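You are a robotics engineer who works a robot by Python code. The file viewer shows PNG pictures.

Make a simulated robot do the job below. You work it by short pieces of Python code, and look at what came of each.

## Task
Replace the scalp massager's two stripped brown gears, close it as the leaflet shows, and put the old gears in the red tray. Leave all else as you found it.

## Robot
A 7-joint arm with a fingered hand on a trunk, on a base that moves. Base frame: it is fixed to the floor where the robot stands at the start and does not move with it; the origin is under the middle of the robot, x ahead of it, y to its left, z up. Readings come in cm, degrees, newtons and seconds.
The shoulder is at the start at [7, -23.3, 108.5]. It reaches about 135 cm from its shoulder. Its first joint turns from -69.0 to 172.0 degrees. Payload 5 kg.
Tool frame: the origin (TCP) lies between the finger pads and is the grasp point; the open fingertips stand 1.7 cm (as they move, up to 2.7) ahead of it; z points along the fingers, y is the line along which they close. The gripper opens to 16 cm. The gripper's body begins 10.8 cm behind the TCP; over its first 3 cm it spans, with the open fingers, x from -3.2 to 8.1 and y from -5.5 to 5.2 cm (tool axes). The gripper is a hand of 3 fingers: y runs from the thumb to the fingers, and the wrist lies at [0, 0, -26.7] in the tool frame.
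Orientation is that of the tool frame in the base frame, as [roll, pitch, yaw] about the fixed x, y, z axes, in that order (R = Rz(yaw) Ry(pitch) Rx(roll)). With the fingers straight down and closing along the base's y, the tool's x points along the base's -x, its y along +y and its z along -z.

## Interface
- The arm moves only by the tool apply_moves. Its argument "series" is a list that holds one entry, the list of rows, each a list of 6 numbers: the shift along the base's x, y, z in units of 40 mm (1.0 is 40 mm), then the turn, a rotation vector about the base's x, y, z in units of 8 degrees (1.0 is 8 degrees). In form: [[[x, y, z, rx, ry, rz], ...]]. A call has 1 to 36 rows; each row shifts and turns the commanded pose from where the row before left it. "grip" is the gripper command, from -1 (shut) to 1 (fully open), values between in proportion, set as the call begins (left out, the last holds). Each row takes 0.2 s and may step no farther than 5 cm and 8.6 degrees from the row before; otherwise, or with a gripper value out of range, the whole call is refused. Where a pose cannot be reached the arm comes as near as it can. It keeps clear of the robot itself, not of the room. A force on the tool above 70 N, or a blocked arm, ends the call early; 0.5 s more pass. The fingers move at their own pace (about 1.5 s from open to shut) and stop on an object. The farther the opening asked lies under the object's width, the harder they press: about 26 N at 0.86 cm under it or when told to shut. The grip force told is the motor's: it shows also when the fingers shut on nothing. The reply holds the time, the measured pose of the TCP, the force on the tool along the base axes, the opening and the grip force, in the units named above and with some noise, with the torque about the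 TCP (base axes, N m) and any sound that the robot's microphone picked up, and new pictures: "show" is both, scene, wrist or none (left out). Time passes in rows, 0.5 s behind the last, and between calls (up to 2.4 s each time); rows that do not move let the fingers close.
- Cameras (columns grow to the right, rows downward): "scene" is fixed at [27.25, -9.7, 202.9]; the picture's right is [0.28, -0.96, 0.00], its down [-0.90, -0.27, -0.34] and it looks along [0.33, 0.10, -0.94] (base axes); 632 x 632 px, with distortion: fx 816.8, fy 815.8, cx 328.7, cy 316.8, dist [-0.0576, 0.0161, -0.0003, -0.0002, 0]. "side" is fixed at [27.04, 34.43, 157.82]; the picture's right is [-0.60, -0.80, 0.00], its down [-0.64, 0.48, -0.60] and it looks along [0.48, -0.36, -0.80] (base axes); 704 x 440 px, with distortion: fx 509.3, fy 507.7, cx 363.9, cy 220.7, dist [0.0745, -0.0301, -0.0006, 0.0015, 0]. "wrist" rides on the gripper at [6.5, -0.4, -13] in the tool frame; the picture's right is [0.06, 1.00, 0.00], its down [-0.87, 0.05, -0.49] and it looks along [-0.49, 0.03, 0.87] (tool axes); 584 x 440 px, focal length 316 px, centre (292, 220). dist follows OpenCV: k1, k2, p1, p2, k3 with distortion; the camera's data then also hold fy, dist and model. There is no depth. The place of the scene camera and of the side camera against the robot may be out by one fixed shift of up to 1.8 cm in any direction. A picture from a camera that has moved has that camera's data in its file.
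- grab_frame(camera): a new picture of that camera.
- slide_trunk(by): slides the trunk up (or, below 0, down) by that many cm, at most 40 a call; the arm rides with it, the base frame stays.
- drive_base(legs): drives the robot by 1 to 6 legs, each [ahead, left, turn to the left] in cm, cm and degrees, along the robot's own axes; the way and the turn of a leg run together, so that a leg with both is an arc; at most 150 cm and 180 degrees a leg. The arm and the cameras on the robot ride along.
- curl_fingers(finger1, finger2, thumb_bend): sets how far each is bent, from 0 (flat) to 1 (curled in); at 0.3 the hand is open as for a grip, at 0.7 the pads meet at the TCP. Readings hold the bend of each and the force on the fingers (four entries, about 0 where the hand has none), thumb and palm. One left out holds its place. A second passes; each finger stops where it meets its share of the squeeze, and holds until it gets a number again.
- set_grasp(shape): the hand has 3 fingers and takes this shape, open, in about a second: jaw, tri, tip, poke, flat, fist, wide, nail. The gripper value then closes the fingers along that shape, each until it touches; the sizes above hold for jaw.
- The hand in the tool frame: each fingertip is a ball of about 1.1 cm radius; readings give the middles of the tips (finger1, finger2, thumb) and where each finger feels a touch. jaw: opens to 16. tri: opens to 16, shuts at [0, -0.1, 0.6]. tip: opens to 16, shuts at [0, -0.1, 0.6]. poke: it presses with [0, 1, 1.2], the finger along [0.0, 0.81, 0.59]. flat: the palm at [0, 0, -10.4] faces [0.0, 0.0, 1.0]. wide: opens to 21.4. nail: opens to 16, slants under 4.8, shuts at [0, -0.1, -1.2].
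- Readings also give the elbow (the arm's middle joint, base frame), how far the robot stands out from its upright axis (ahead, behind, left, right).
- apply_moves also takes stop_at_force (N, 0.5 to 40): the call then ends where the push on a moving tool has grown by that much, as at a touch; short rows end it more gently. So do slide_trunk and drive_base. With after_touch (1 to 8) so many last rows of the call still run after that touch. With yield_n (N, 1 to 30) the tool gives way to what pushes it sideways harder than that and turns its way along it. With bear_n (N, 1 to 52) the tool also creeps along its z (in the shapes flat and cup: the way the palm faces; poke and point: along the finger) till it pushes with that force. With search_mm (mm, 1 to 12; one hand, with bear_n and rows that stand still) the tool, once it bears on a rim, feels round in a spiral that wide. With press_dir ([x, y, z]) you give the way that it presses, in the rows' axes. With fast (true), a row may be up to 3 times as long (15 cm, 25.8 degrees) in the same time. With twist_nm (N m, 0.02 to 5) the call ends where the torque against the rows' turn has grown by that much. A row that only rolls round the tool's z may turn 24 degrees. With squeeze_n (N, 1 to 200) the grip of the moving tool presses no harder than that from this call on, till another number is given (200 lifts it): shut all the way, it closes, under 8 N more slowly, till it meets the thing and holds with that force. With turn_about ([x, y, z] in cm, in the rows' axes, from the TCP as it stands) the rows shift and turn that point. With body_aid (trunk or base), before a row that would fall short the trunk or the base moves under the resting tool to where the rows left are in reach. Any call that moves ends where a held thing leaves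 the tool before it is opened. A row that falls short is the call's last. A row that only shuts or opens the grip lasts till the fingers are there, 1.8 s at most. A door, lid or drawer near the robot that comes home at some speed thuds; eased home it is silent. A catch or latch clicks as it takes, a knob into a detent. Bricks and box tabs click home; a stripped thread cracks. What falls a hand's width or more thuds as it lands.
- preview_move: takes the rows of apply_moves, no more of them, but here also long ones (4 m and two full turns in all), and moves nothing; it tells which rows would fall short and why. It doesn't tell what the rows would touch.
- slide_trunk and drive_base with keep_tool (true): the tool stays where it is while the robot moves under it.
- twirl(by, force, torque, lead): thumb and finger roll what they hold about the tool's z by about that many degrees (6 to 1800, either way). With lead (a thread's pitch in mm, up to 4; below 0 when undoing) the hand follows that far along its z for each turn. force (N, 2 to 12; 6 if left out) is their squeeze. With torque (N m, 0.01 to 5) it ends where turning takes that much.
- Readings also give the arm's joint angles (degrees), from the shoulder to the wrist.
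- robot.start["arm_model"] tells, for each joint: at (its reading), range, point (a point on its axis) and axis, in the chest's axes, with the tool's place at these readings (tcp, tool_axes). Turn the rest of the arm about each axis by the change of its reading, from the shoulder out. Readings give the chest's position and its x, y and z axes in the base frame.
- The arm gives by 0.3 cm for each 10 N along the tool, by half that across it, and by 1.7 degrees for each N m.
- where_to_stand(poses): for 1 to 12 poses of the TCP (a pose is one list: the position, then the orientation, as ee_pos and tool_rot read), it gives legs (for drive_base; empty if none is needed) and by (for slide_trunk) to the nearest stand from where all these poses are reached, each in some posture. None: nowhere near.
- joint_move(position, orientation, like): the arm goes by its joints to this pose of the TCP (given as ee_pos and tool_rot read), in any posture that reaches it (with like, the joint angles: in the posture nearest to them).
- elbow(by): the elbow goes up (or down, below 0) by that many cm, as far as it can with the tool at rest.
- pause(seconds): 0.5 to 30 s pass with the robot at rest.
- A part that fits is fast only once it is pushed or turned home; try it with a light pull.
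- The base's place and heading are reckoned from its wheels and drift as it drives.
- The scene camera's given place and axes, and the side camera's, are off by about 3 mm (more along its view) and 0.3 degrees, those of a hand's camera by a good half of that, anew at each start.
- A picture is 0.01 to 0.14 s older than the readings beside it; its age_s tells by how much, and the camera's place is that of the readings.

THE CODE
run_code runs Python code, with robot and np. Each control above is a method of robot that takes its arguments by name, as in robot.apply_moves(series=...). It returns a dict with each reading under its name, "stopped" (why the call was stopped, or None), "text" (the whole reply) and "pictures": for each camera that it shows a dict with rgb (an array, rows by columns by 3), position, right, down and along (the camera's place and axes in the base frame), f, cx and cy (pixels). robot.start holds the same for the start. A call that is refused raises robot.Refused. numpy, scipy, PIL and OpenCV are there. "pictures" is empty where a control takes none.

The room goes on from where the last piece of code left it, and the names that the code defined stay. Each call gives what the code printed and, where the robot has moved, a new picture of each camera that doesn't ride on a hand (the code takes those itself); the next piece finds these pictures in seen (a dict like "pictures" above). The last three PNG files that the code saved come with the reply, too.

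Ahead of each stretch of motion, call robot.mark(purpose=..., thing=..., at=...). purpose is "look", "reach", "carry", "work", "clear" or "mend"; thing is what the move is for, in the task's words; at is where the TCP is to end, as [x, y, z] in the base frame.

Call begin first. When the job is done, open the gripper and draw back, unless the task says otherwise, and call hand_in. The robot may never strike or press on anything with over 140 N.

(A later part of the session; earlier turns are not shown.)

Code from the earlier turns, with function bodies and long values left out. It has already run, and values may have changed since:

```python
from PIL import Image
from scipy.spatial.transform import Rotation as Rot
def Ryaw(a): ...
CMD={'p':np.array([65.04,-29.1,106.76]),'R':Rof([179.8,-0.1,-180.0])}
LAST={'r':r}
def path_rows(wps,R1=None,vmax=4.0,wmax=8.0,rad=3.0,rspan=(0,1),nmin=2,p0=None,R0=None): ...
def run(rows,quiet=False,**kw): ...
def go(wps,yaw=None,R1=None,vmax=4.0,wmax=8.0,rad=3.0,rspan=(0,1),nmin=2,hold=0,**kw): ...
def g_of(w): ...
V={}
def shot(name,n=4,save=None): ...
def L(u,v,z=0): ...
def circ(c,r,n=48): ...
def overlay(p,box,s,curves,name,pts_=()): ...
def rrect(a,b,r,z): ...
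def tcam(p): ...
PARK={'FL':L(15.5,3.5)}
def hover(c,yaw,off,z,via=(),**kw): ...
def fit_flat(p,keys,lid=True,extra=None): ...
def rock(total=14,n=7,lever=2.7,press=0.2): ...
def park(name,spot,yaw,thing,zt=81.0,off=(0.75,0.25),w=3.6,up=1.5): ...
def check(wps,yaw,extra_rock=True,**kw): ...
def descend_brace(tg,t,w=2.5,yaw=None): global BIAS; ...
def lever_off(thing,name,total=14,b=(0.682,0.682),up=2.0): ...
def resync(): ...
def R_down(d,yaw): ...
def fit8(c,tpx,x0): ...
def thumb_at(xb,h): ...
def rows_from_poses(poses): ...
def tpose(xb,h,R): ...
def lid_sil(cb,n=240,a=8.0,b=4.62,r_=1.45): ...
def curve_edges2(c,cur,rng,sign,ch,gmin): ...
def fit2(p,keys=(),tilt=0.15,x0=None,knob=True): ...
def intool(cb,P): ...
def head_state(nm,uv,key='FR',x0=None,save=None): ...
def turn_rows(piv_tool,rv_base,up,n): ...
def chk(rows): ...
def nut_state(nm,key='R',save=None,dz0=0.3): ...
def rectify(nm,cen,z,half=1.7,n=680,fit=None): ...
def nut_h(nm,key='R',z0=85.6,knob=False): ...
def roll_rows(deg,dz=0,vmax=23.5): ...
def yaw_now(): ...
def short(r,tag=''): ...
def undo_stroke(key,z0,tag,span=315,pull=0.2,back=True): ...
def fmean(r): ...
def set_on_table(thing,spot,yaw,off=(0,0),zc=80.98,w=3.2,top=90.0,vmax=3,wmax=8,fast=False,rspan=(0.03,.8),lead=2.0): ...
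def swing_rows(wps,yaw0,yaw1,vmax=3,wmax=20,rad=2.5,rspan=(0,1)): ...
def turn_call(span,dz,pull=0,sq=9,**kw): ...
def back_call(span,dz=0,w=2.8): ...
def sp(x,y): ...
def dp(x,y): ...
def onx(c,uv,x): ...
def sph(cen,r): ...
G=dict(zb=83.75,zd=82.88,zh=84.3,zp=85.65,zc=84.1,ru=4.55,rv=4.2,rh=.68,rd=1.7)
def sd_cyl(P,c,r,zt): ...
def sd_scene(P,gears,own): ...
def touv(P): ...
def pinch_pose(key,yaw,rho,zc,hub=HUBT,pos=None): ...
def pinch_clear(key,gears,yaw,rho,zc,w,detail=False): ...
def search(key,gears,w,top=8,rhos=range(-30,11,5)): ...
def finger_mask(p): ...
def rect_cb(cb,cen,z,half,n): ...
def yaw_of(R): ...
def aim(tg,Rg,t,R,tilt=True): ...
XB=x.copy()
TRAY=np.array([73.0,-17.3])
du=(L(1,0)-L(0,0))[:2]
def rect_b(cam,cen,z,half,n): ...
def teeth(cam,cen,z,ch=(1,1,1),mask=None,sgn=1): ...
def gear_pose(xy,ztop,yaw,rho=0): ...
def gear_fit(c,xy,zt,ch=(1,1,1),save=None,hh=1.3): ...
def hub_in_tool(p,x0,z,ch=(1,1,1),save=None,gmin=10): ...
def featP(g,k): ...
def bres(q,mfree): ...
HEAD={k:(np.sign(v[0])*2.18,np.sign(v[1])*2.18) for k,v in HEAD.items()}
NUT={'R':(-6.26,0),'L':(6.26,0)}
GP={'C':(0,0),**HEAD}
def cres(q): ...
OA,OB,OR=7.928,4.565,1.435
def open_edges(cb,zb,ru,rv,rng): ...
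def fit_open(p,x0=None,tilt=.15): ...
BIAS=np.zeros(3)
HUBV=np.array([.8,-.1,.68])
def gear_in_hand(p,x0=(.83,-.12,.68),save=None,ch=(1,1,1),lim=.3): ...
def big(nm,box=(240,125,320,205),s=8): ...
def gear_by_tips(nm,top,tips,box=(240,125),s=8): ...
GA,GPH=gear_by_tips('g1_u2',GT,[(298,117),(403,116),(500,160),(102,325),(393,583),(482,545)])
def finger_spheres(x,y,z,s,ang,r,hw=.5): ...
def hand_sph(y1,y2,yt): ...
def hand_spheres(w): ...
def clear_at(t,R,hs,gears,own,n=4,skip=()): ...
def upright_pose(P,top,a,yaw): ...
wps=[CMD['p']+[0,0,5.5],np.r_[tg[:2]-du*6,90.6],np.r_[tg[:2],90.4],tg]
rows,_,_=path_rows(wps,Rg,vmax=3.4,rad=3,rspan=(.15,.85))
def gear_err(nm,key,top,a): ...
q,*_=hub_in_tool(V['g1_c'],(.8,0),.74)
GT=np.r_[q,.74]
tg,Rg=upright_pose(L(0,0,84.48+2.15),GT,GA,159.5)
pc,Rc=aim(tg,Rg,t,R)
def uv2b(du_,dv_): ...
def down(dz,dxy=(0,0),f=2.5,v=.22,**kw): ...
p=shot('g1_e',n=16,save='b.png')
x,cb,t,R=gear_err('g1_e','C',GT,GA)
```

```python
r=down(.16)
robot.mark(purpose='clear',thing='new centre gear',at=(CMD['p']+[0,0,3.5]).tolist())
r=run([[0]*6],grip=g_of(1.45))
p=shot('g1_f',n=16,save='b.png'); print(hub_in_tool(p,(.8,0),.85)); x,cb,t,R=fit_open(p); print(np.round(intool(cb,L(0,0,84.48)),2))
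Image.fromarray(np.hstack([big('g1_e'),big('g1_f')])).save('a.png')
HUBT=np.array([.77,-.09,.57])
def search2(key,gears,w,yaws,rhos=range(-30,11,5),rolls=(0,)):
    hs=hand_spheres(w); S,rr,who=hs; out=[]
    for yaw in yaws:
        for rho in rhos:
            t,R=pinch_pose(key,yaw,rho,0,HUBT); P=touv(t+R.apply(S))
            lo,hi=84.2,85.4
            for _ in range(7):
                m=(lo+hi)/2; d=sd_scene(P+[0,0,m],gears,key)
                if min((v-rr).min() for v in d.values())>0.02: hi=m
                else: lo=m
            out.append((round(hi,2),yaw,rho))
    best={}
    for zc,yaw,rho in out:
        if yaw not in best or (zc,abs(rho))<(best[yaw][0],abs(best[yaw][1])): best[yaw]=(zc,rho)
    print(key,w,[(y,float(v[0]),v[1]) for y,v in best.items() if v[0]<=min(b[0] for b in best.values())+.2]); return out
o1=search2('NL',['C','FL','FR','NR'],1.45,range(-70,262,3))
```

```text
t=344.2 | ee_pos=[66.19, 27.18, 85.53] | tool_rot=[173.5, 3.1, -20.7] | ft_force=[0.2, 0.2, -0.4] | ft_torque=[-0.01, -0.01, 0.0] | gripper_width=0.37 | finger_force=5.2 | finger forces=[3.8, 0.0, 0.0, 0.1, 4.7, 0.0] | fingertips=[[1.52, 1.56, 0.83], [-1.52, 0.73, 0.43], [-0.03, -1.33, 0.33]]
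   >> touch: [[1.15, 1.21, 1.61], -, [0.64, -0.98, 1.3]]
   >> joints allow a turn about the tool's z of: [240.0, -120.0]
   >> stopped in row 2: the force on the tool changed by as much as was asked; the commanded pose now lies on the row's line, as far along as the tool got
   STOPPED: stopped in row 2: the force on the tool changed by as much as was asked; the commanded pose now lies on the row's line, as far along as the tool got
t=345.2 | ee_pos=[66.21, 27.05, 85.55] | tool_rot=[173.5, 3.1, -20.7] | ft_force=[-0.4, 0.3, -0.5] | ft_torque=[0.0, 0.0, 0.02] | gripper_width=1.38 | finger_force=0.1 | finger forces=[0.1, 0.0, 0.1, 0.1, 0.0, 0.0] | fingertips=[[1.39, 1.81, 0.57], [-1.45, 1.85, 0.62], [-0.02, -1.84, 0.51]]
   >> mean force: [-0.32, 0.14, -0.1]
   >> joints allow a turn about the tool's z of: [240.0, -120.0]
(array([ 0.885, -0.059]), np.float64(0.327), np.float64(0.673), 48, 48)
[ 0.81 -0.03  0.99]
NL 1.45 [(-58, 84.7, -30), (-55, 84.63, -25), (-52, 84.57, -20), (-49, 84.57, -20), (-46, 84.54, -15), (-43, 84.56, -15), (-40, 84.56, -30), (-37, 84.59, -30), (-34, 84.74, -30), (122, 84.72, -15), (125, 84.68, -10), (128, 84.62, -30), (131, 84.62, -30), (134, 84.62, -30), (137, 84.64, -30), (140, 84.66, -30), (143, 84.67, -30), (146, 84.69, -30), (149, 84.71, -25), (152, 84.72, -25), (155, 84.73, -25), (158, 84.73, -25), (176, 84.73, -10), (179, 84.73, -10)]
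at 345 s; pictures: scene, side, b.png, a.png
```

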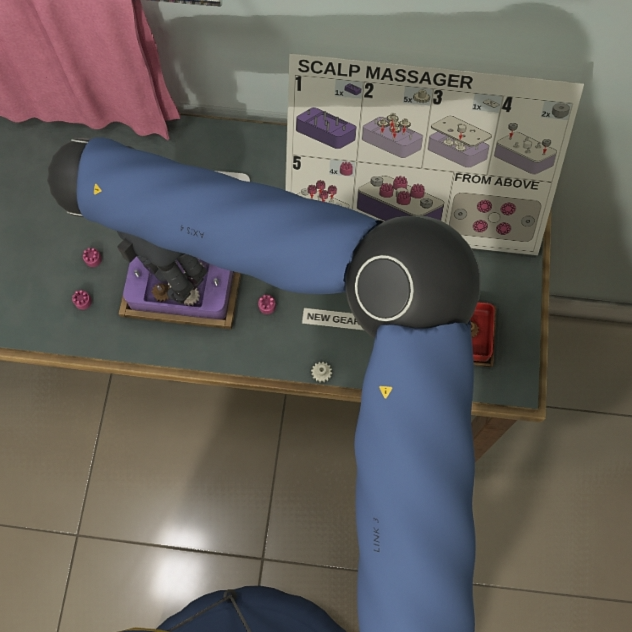

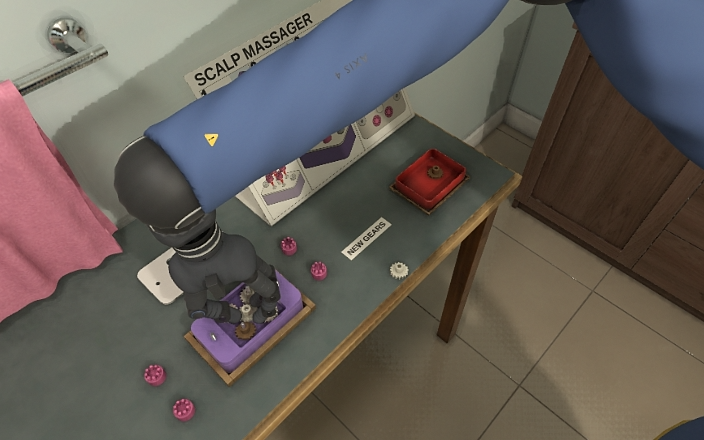

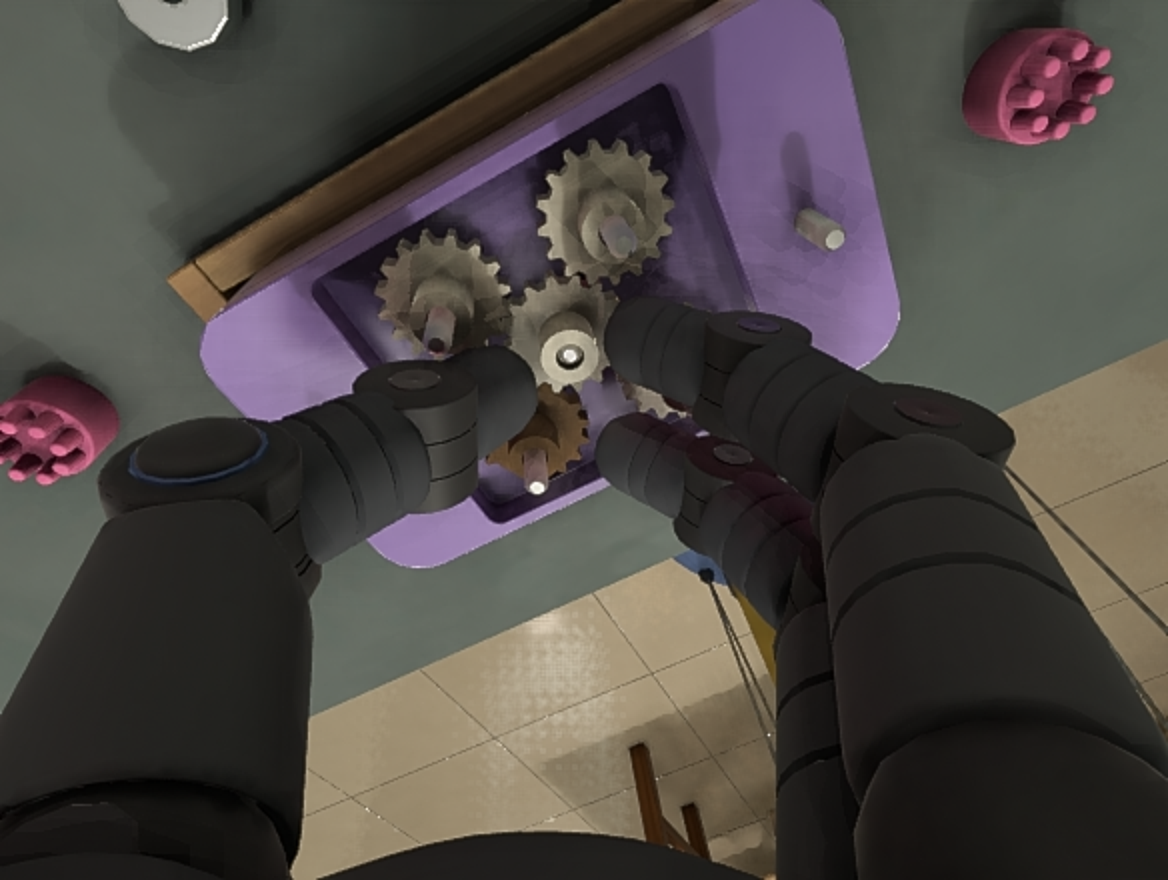

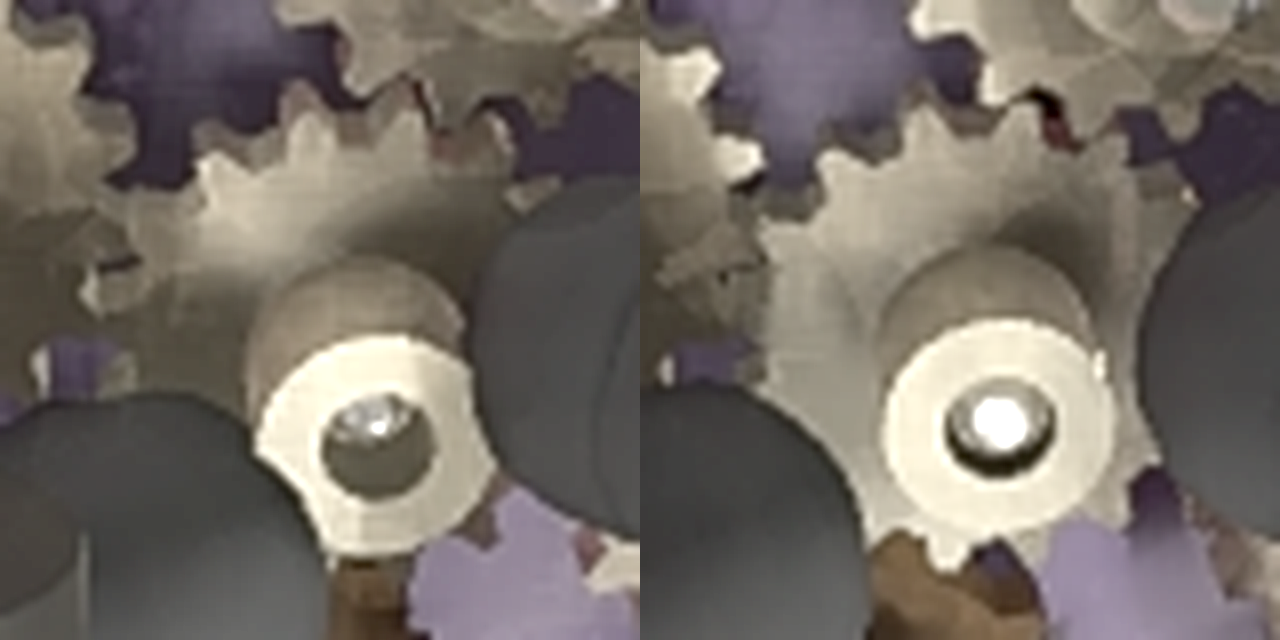

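```python
ALL=['C','FL','FR','NR']
for yaw,rho,zc in [(-49,-15,84.64),(-46,-15,84.64),(-43,-15,84.64),(-46,-12,84.64),(-43,-12,84.64),(-46,-18,84.64),(126,-10,84.72),(129,-12,84.72),(178,-10,84.75)]:
    t_,R_=pinch_pose('NL',yaw,rho,zc,HUBT)
    print(yaw,rho,zc,clear_at(t_,R_,hand_spheres(1.45),ALL,'NL',4),'| shut',clear_at(t_,R_,hand_sph(1.4,.75,-1.45),ALL,'NL',3))
```

```text
-49 -15 84.64 [(-0.0, 'hubC', 'f2'), (0.04, 'wall', 'th'), (0.13, 'discNL', 'th'), (0.18, 'pinFL', 'f2')] | shut [(-0.43, 'hubC', 'f2'), (-0.37, 'pinC', 'f2'), (-0.04, 'discNL', 'f1')]
-46 -15 84.64 [(0.09, 'hubC', 'f2'), (0.11, 'pinFL', 'f2'), (0.13, 'discNL', 'th'), (0.13, 'wall', 'f1')] | shut [(-0.43, 'hubC', 'f2'), (-0.23, 'pinC', 'f2'), (-0.04, 'discNL', 'f1')]
-43 -15 84.64 [(0.06, 'wall', 'f1'), (0.07, 'pinFL', 'f2'), (0.13, 'discNL', 'th'), (0.18, 'hubFL', 'f2')] | shut [(-0.43, 'hubC', 'f2'), (-0.09, 'pinC', 'f2'), (-0.04, 'discNL', 'f1')]
-46 -12 84.64 [(-0.01, 'hubC', 'f2'), (0.01, 'pinFL', 'f2'), (0.08, 'wall', 'th'), (0.1, 'hubFL', 'f2')] | shut [(-0.59, 'hubC', 'f2'), (-0.25, 'pinC', 'f2'), (-0.03, 'discNL', 'f1')]
-43 -12 84.64 [(-0.04, 'pinFL', 'f2'), (0.03, 'hubFL', 'f2'), (0.03, 'wall', 'f1'), (0.1, 'hubC', 'f2')] | shut [(-0.48, 'hubC', 'f2'), (-0.19, 'pinC', 'f2'), (-0.03, 'discNL', 'f1')]
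-46 -18 84.64 [(0.12, 'discNL', 'th'), (0.13, 'wall', 'th'), (0.21, 'hubC', 'f2'), (0.23, 'pinFL', 'f2')] | shut [(-0.27, 'hubC', 'f2'), (-0.22, 'pinC', 'f2'), (-0.06, 'discNL', 'f1')]
126 -10 84.72 [(0.04, 'wall', 'th'), (0.18, 'discNL', 'f1'), (1.04, 'discNR', 'f1'), (1.07, 'discFL', 'th')] | shut [(0.05, 'discNL', 'f1'), (0.2, 'wall', 'f1'), (1.05, 'discNR', 'f1')]
129 -12 84.72 [(-0.03, 'wall', 'th'), (0.19, 'discNL', 'f1'), (0.98, 'discNR', 'f1'), (0.99, 'studL', 'th')] | shut [(0.04, 'discNL', 'f1'), (0.2, 'wall', 'th'), (1.0, 'discNR', 'f1')]
178 -10 84.75 [(0.04, 'wall', 'th'), (0.08, 'discC', 'f1'), (0.11, 'pinNR', 'f1'), (0.12, 'hubC', 'f1')] | shut [(0.06, 'discC', 'f1'), (0.07, 'wall', 'f2'), (0.08, 'discNL', 'f1')]
at 345 s; pictures: none, as the robot has not moved
```

```python
HUBT=np.array([.77,-.12,.57])
for yaw,rho in [(122,-10),(124,-10),(124,-12),(126,-10),(124,-8)]:
    t_,R_=pinch_pose('NL',yaw,rho,84.70,HUBT); S,rr,who=hand_spheres(1.45); dw=sd_scene(touv(t_+R_.apply(S)),ALL,'NL')['wall']-rr
    print(yaw,rho,[round(dw[who==i].min(),2) for i in range(3)],clear_at(t_,R_,hand_sph(1.4,.75,-1.45),ALL,'NL',2))
XB=np.r_[x[:2],0,0,0,0]
tg,Rg=pinch_pose('NL',124.5,-10,84.70,HUBT); pc,Rc=aim(tg,Rg,t,R)
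robot.mark(purpose='reach',thing='brown near left gear',at=(tg+XB[:3]).tolist())
wps=[CMD['p']+[0,0,3.2],pc+[0,0,3.4],pc+[0,0,2.5]]
rows,_,_=path_rows(wps,Rc,vmax=1.4,wmax=7,rad=1.0,rspan=(.36,.92)); chk(rows); print(len(rows))
r=run(rows)
p=shot('gN_h',n=16,save='b.png'); x,cb,t,R=fit_open(p); print(np.round(x,2),np.round(t-tg,2),yaw_of(R))
cur=[(rrect(OA,OB,OR,G['zb']),0),(rrect(G['ru'],G['rv'],.3,G['zb']),0)]
for k,c_ in GP.items(): cur+=[(circ(L(*c_,G['zd']),1.62),1),(circ(L(*c_,G['zh']),.683),2),(circ(L(*c_,G['zc'] if k=='C' else 85.65),.18),4)]
overlay(cb,(180,90,420,290),5.5,cur,'a.png')
```

```text
122 -10 [np.float64(-0.02), np.float64(0.1), np.float64(0.13)] [(0.05, 'discNL', 'f1'), (0.11, 'wall', 'f1')]
124 -10 [np.float64(0.01), np.float64(0.1), np.float64(0.09)] [(0.05, 'discNL', 'f1'), (0.14, 'wall', 'f1')]
124 -12 [np.float64(0.01), np.float64(0.19), np.float64(0.06)] [(0.03, 'discNL', 'f1'), (0.14, 'wall', 'f1')]
126 -10 [np.float64(0.05), np.float64(0.1), np.float64(0.05)] [(0.05, 'discNL', 'f1'), (0.16, 'wall', 'f1')]
124 -8 [np.float64(0.02), np.float64(0.01), np.float64(0.11)] [(0.06, 'discNL', 'f1'), (0.08, 'wall', 'f2')]
13
t=348.0 | ee_pos=[63.93, 29.17, 87.85] | tool_rot=[175.7, 8.8, -55.5] | ft_force=[0.3, 0.1, -0.1] | ft_torque=[-0.02, 0.06, -0.02] | gripper_width=1.45 | finger_force=0.1 | finger forces=[0.0, 0.1, 0.0, 0.0, 0.0, 0.1] | fingertips=[[1.39, 1.81, 0.57], [-1.45, 1.85, 0.62], [-0.02, -1.84, 0.51]]
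   >> joints allow a turn about the tool's z of: [200.0, -170.0]
[-0.13  0.14  0.04  0.02 -0.04  0.15] [-0.09 -0.04  2.5 ] 124.34460998615698
at 348 s; pictures: scene, side, b.png, a.png
```

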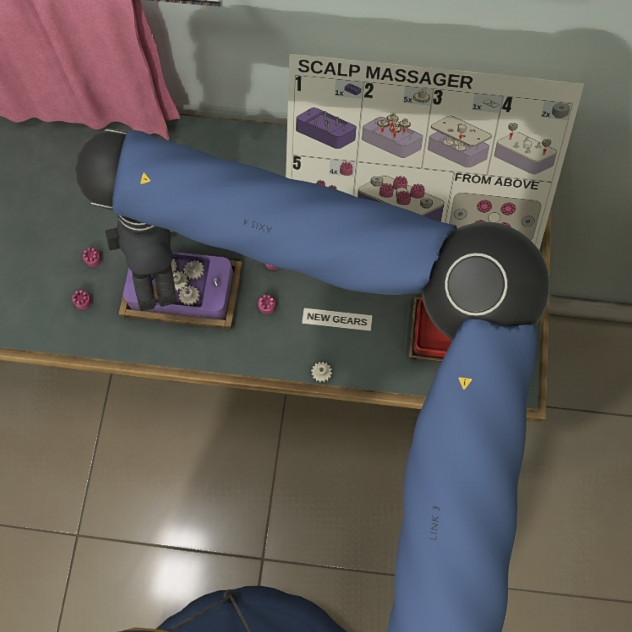

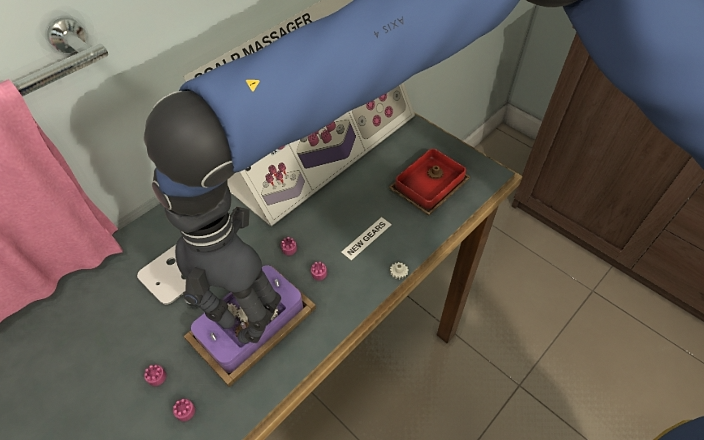

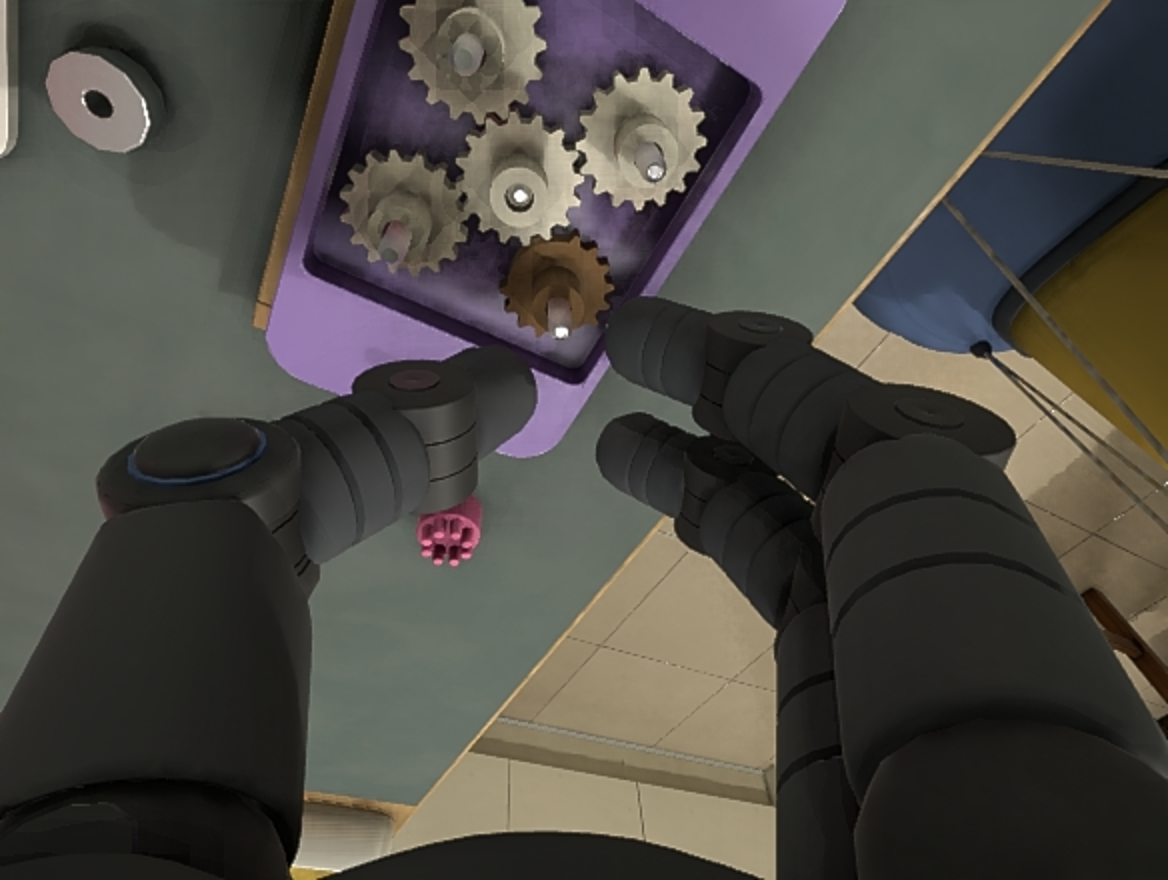

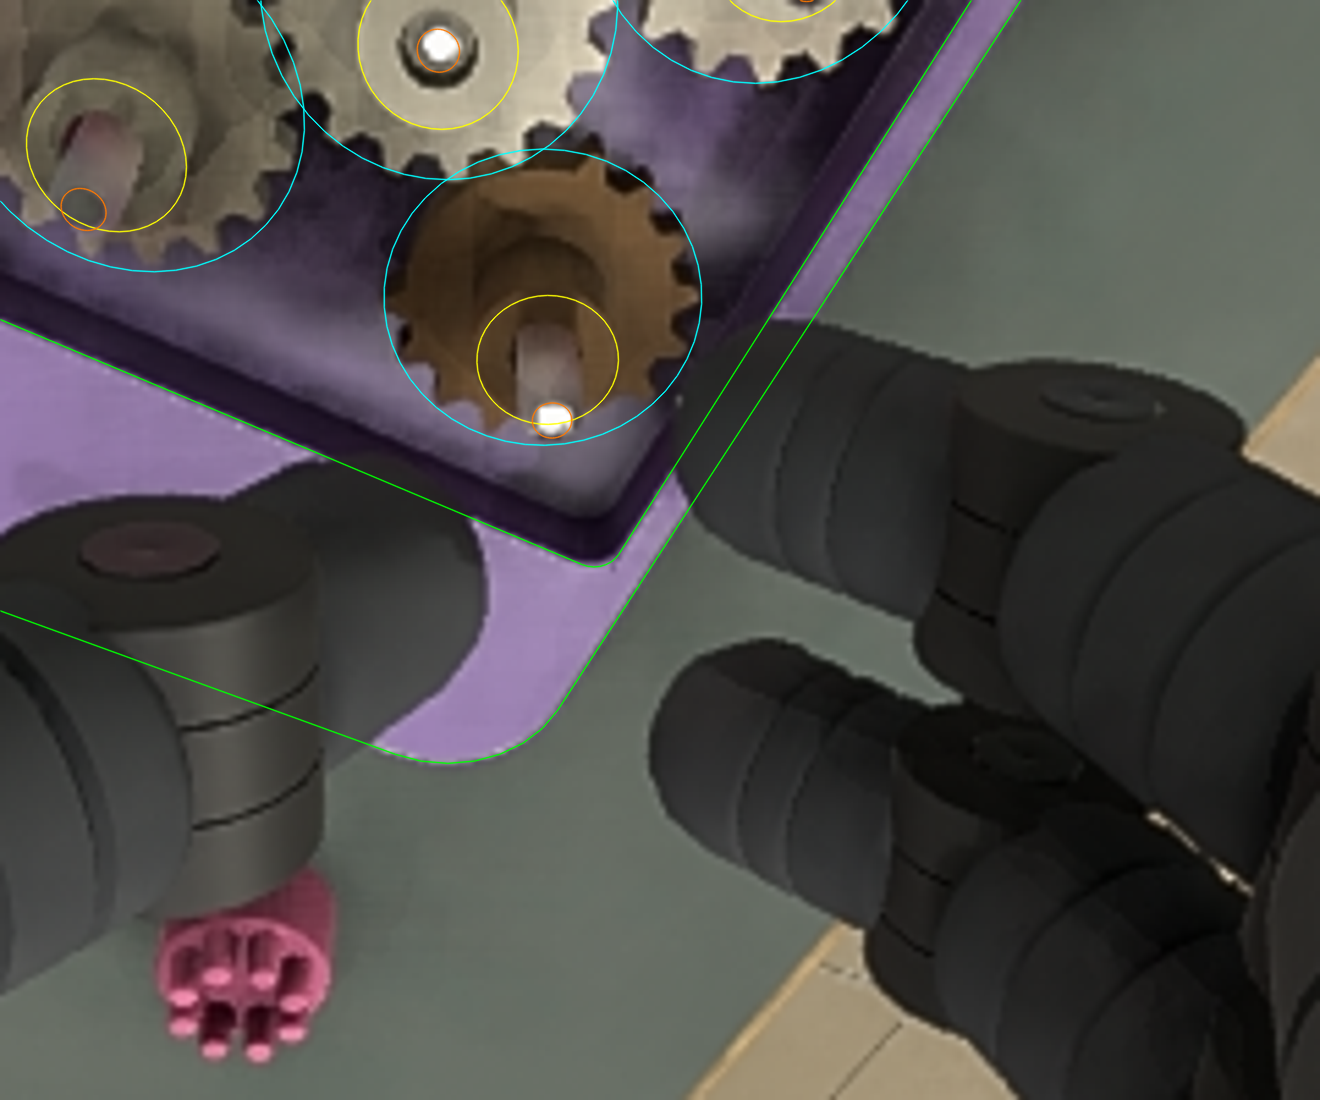

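```python
tg,Rg=pinch_pose('NL',125.5,-10,84.68,HUBT); pc,Rc=aim(tg,Rg,t,R); print(np.round(pc-CMD['p'],2))
r=go([pc+[0,0,1.9],pc+[0,0,.55]],R1=Rc,rspan=(0,.4),vmax=.6,rad=.2)
r=down(.55,f=3,v=.15)
p=shot('gN_1',n=8); x,cb,t,R=fit_open(p); print(np.round(x,2),np.round(t-tg,2),yaw_of(R),np.round(intool(cb,L(*GP['NL'],84.48)),2))
if (t-tg)[2]<.15:
    r=run([[0]*6],grip=g_of(.3),squeeze_n=5)
p=shot('gN_2',n=8,save='b.png')
Image.fromarray(np.hstack([big('gN_1'),big('gN_2')])).save('a.png')
```

```text
[ 0.08  0.03 -2.52]
t=349.3 | ee_pos=[63.95, 29.08, 86.04] | tool_rot=[175.6, 8.9, -55.1] | ft_force=[0.1, 0.3, 0.3] | ft_torque=[0.0, 0.01, 0.01] | gripper_width=1.45 | finger_force=0.2 | finger forces=[0.0, 0.0, 0.0, 0.0, 0.0, 0.0] | fingertips=[[1.39, 1.81, 0.57], [-1.45, 1.85, 0.62], [-0.02, -1.84, 0.51]]
   >> joints allow a turn about the tool's z of: [200.0, -170.0]
t=351.6 | ee_pos=[63.86, 29.03, 85.47] | tool_rot=[175.7, 8.8, -55.0] | ft_force=[0.2, -1.2, 0.4] | ft_torque=[-0.01, -0.03, -0.04] | gripper_width=1.42 | finger_force=0.1 | finger forces=[0.0, 0.0, 0.1, 0.0, 2.0, 0.1] | fingertips=[[1.39, 1.81, 0.57], [-1.45, 1.85, 0.62], [-0.02, -1.84, 0.51]]
   >> touch: [-, -, [-0.72, -2.34, 1.71]]
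   >> joints allow a turn about the tool's z of: [200.0, -170.0]
   >> stopped in row 4: the force on the tool changed by as much as was asked; the commanded pose now lies on the row's line, as far along as the tool got
   STOPPED: stopped in row 4: the force on the tool changed by as much as was asked; the commanded pose now lies on the row's line, as far along as the tool got
[-0.27  0.1   0.04 -0.01 -0.01  0.19] [ 0.08 -0.09  0.07] 124.80206215977435 [ 0.69 -0.13  0.86]
t=352.8 | ee_pos=[63.98, 29.05, 85.38] | tool_rot=[175.7, 8.8, -54.9] | ft_force=[0.9, 0.7, 0.0] | ft_torque=[0.01, 0.0, -0.02] | gripper_width=0.45 | finger_force=3.4 | finger forces=[1.4, 0.0, 0.0, 0.0, 2.0, 0.0] | fingertips=[[1.5, 1.56, 0.61], [-1.6, 0.98, 0.6], [0.09, -1.49, 0.52]]
   >> mean force: [0.15, -0.46, 0.19]
   >> touch: [[1.09, 0.64, 0.82], -, [0.59, -0.61, 0.67]]
   >> joints allow a turn about the tool's z of: [200.0, -170.0]
at 353 s; pictures: scene, side, b.png, a.png
```

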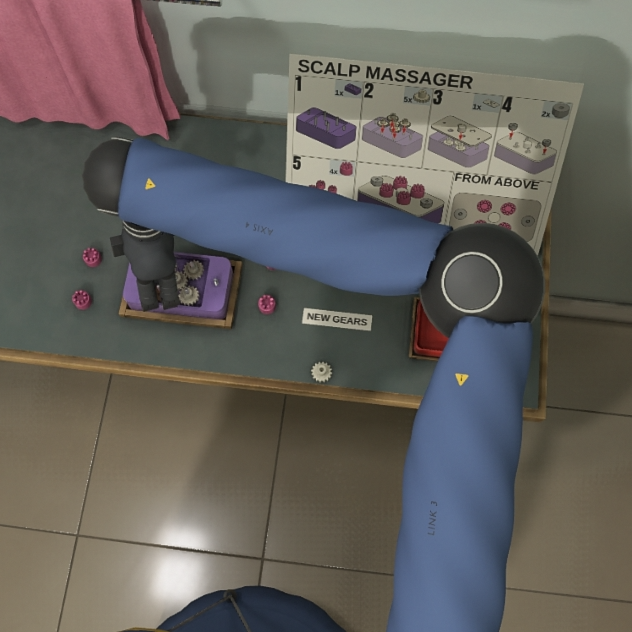

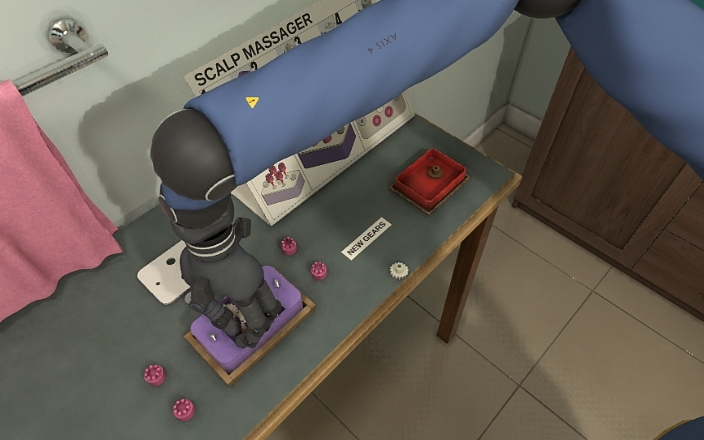

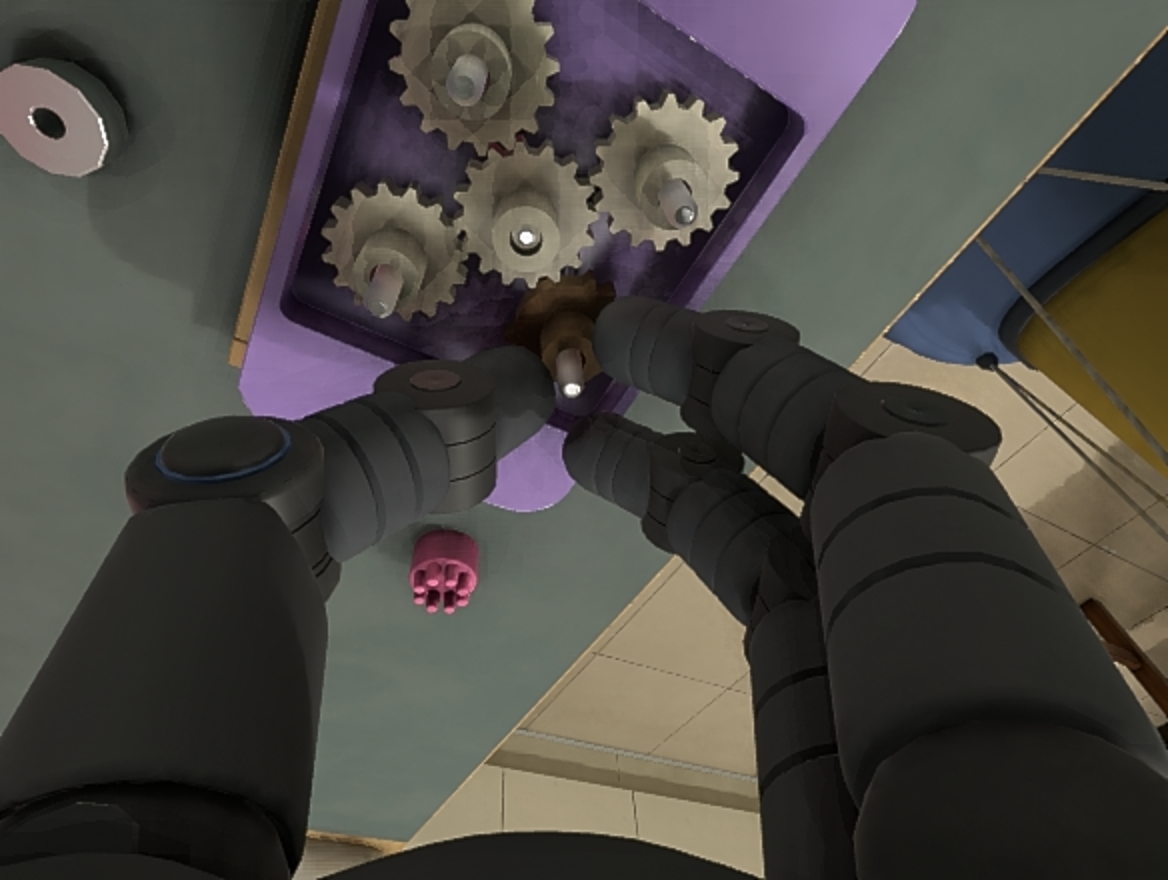

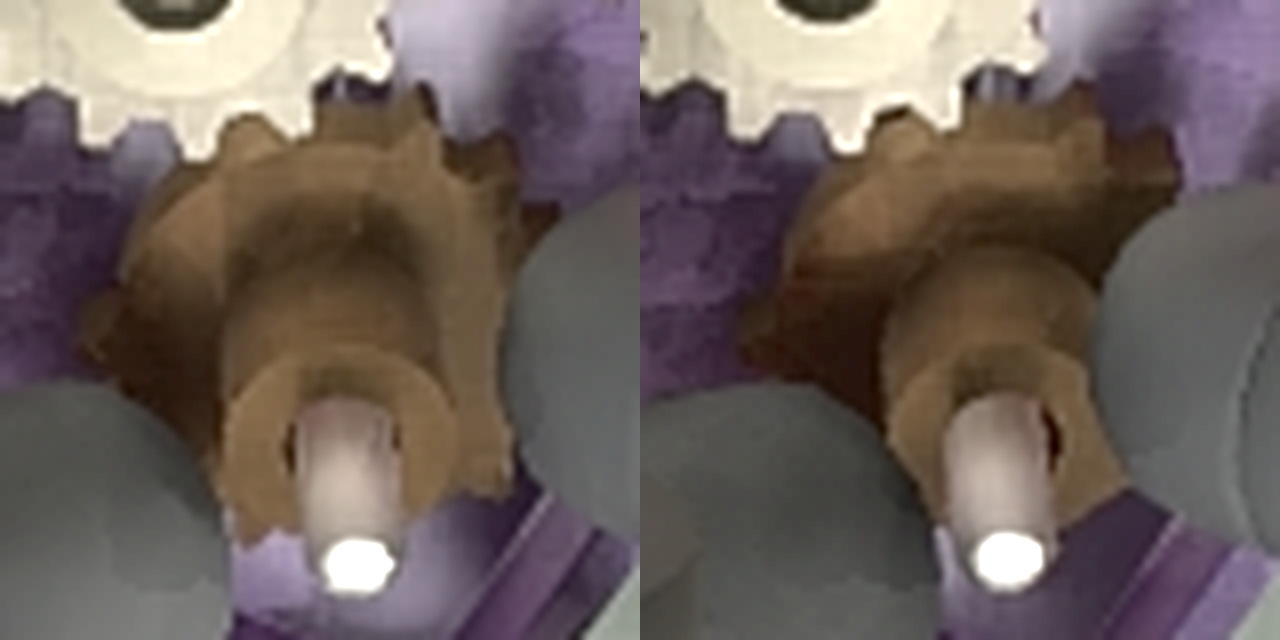

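```python
robot.mark(purpose='carry',thing='brown near left gear: lift it off its pin',at=(CMD['p']+[0,0,4]).tolist())
r=run([[0,0,d/4,0,0,0] for d in (.02,.08,.2,.35,.4,.3,.15)])
p=shot('gN_3',n=8,save='b.png'); x,cb,t,R=fit_open(p); print(np.round(x,2),np.round(t-tg,2))
Image.fromarray(np.hstack([big('gN_2'),big('gN_3')])).save('a.png')
```

```text
t=354.5 | ee_pos=[64.02, 29.21, 86.96] | tool_rot=[175.7, 8.8, -55.0] | ft_force=[0.2, -0.5, -0.3] | ft_torque=[0.03, -0.05, 0.01] | gripper_width=0.23 | finger_force=5.1 | finger forces=[3.7, 0.1, 0.0, 0.1, 3.3, 0.1] | fingertips=[[1.47, 1.51, 0.76], [-1.52, 0.81, 0.46], [-0.03, -1.34, 0.46]]
   >> touch: [[1.12, 0.72, 0.9], -, [0.75, -0.56, 0.84]]
   >> joints allow a turn about the tool's z of: [200.0, -170.0]
[-0.13  0.12  0.11 -0.05 -0.04  0.16] [0.09 0.1  1.51]
at 355 s; pictures: scene, side, b.png, a.png
```

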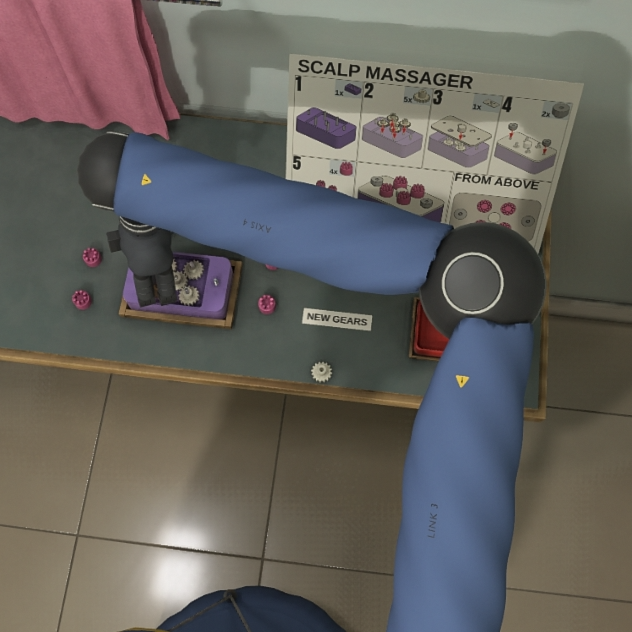

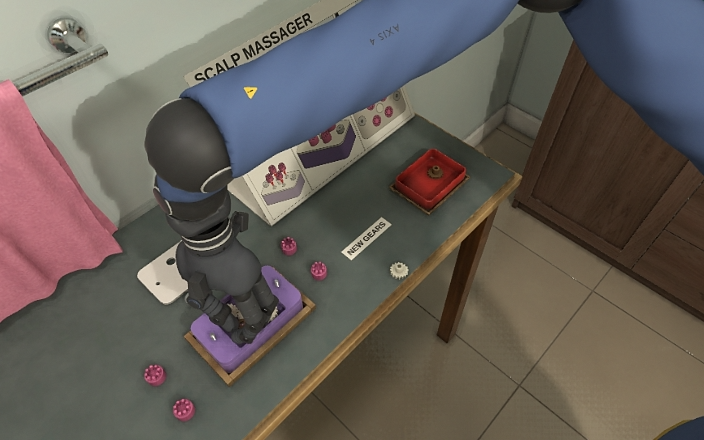

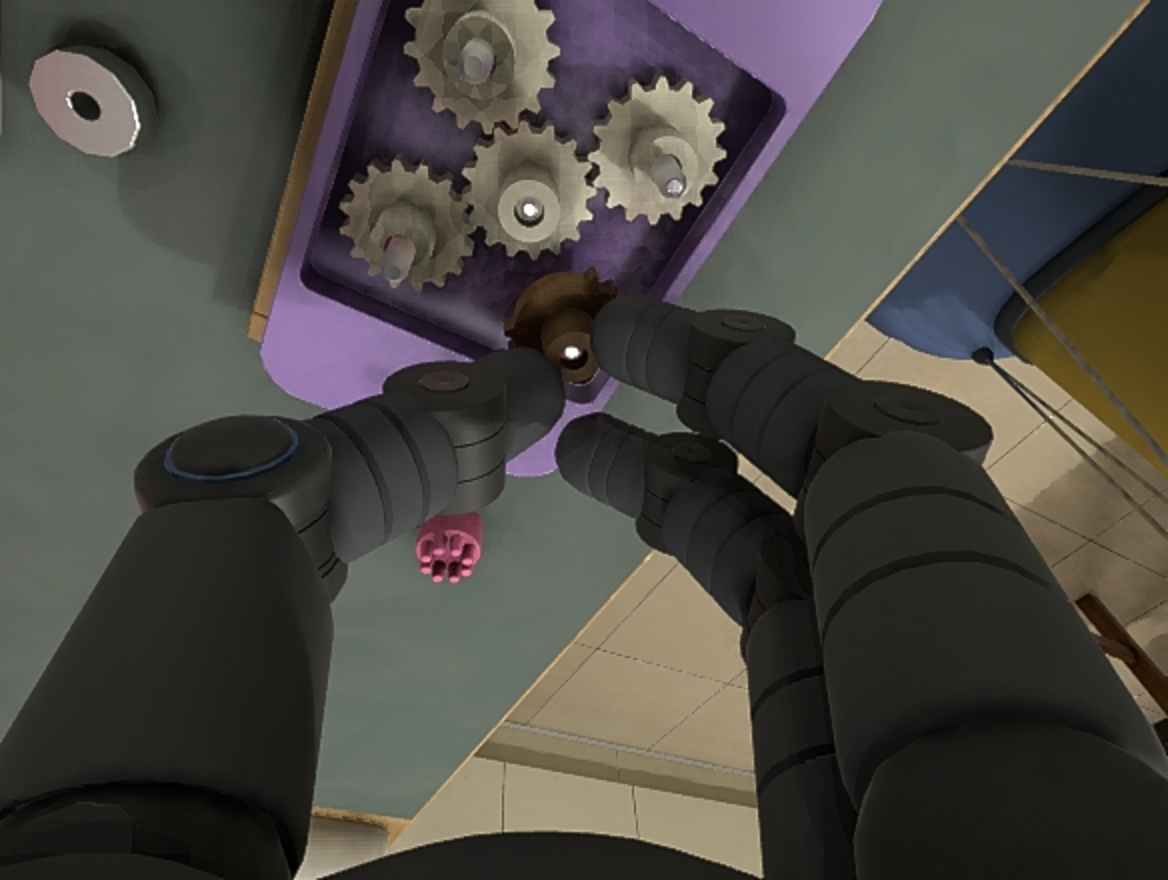

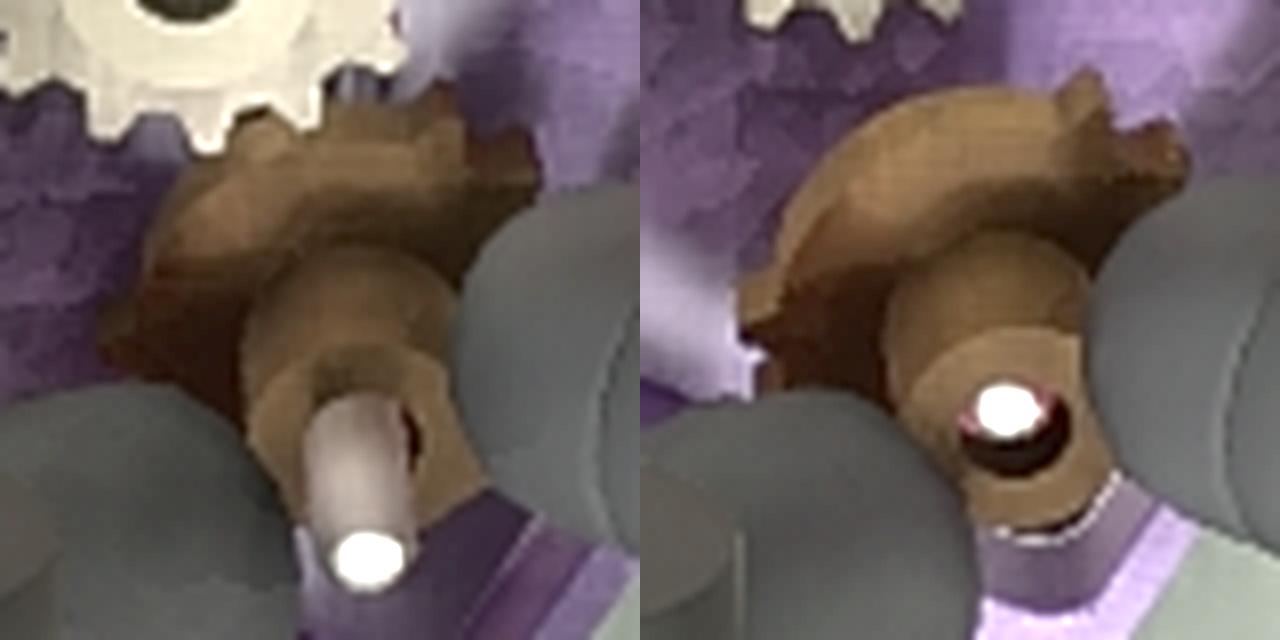

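```python
import inspect
print(list(V.keys())[-40:])
print(G,GP,HEAD,NUT,XB,HUBV,HUBT,TRAY,du,PARK,CMD['p'],CMD['R'].as_euler('xyz',degrees=True),BIAS)
print(LAST['r']['text'])
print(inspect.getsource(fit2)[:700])
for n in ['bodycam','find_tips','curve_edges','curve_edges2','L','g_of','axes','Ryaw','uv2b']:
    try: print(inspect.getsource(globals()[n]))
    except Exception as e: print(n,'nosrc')
```

```text
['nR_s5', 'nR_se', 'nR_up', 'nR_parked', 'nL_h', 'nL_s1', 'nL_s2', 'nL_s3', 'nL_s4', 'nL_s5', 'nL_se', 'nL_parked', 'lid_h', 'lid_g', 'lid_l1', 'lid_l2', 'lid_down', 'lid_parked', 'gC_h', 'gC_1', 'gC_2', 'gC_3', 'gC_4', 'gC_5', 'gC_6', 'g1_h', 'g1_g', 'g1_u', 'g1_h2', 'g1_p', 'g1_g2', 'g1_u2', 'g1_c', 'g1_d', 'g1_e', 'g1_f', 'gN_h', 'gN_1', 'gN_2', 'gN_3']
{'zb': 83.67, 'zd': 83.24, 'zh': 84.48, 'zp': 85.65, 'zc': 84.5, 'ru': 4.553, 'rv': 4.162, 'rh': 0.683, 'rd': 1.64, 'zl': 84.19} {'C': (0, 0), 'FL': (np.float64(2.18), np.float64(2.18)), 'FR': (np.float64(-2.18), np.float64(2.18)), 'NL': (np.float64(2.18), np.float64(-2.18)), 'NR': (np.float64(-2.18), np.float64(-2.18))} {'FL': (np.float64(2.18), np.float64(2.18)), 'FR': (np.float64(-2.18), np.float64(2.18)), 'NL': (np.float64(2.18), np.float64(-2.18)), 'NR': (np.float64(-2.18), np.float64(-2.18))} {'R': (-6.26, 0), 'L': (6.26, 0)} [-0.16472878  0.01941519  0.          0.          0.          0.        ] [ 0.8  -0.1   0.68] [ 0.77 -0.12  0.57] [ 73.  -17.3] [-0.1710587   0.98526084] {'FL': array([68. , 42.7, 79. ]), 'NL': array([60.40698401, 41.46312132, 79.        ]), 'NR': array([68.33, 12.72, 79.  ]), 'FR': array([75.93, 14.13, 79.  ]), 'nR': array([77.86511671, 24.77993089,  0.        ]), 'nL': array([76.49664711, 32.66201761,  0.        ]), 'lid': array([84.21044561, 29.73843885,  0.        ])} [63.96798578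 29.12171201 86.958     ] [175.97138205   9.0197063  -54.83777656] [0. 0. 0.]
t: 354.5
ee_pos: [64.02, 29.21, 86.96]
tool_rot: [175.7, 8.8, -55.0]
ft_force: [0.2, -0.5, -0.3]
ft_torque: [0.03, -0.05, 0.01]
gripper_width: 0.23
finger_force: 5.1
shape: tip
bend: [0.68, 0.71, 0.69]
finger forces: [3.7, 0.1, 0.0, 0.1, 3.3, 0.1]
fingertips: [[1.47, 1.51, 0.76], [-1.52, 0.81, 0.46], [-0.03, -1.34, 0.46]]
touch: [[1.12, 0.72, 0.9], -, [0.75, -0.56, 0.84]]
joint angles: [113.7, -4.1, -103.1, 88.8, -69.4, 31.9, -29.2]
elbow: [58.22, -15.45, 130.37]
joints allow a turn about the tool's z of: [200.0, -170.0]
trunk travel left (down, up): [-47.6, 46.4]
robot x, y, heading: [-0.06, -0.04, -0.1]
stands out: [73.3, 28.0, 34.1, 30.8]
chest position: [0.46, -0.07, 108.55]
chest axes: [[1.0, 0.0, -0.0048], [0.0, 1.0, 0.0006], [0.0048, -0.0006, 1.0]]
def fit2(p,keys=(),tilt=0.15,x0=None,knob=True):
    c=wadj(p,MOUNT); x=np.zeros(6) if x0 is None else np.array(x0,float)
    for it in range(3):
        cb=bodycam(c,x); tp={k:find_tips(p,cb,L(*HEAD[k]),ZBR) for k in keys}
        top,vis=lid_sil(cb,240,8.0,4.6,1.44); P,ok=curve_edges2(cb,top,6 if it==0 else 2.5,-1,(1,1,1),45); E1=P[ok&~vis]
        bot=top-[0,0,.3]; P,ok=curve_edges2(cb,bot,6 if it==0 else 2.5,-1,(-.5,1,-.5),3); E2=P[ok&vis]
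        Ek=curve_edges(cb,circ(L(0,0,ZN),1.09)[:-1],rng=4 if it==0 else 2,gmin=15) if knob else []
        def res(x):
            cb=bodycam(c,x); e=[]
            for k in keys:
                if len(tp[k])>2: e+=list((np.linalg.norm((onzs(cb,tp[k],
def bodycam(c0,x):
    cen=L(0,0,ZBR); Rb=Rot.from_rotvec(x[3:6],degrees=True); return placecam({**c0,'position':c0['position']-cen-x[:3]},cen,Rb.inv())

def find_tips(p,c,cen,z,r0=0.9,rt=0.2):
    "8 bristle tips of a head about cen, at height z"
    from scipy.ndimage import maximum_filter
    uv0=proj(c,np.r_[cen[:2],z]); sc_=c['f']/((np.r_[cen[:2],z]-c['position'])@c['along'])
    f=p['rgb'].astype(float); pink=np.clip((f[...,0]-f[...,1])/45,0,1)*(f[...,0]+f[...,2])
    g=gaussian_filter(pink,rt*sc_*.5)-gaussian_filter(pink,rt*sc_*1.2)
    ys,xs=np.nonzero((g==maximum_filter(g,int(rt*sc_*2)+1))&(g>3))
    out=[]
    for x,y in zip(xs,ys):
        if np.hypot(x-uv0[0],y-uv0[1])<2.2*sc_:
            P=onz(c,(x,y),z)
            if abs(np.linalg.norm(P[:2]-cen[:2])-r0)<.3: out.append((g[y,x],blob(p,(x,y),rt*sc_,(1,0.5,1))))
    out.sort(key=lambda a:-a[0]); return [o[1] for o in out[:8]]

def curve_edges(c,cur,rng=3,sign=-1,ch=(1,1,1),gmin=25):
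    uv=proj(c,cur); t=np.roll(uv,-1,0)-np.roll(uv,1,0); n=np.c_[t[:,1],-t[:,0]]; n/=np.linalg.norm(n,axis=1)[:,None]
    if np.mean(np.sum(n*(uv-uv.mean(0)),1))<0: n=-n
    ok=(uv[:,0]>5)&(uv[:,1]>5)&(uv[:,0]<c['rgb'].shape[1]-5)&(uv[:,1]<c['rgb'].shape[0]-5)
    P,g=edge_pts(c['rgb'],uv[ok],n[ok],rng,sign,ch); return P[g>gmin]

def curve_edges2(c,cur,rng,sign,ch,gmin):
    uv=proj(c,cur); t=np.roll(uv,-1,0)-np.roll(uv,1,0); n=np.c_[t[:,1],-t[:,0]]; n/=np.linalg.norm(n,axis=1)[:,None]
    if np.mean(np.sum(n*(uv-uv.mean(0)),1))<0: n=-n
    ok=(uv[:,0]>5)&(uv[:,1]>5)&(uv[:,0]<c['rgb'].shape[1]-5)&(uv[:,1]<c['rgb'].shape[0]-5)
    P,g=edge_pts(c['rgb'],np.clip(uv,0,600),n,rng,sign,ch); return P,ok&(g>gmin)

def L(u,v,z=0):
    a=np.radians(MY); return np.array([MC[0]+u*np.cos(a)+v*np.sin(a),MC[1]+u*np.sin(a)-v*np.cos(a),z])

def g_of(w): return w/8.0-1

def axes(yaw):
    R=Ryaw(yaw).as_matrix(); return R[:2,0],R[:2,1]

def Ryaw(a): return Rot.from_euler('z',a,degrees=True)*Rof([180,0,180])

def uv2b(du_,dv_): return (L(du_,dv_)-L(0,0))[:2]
at 355 s; pictures: none, as the robot has not moved
```

```python
p=shot('gN_4',4,'w.png')
Image.fromarray(np.hstack([big(n) for n in('gN_2','gN_3','gN_4')])).save('b.png')
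x,cb,t,R=fit_open(p); print(np.round(x,2),t,yaw_of(R))
print('pin top in tool',np.round(intool(cb,L(*GP['NL'],85.65)),2), R.inv().apply([0,0,-1]))
```

```text
[-0.13  0.12  0.11 -0.05 -0.04  0.16] [64.18340909 29.13653814 86.88144799] 124.83521400246354
pin top in tool [ 0.88 -0.04  1.11] [ 0.15457528 -0.07496532  0.98513283]
at 355 s; pictures: w.png, b.png
```

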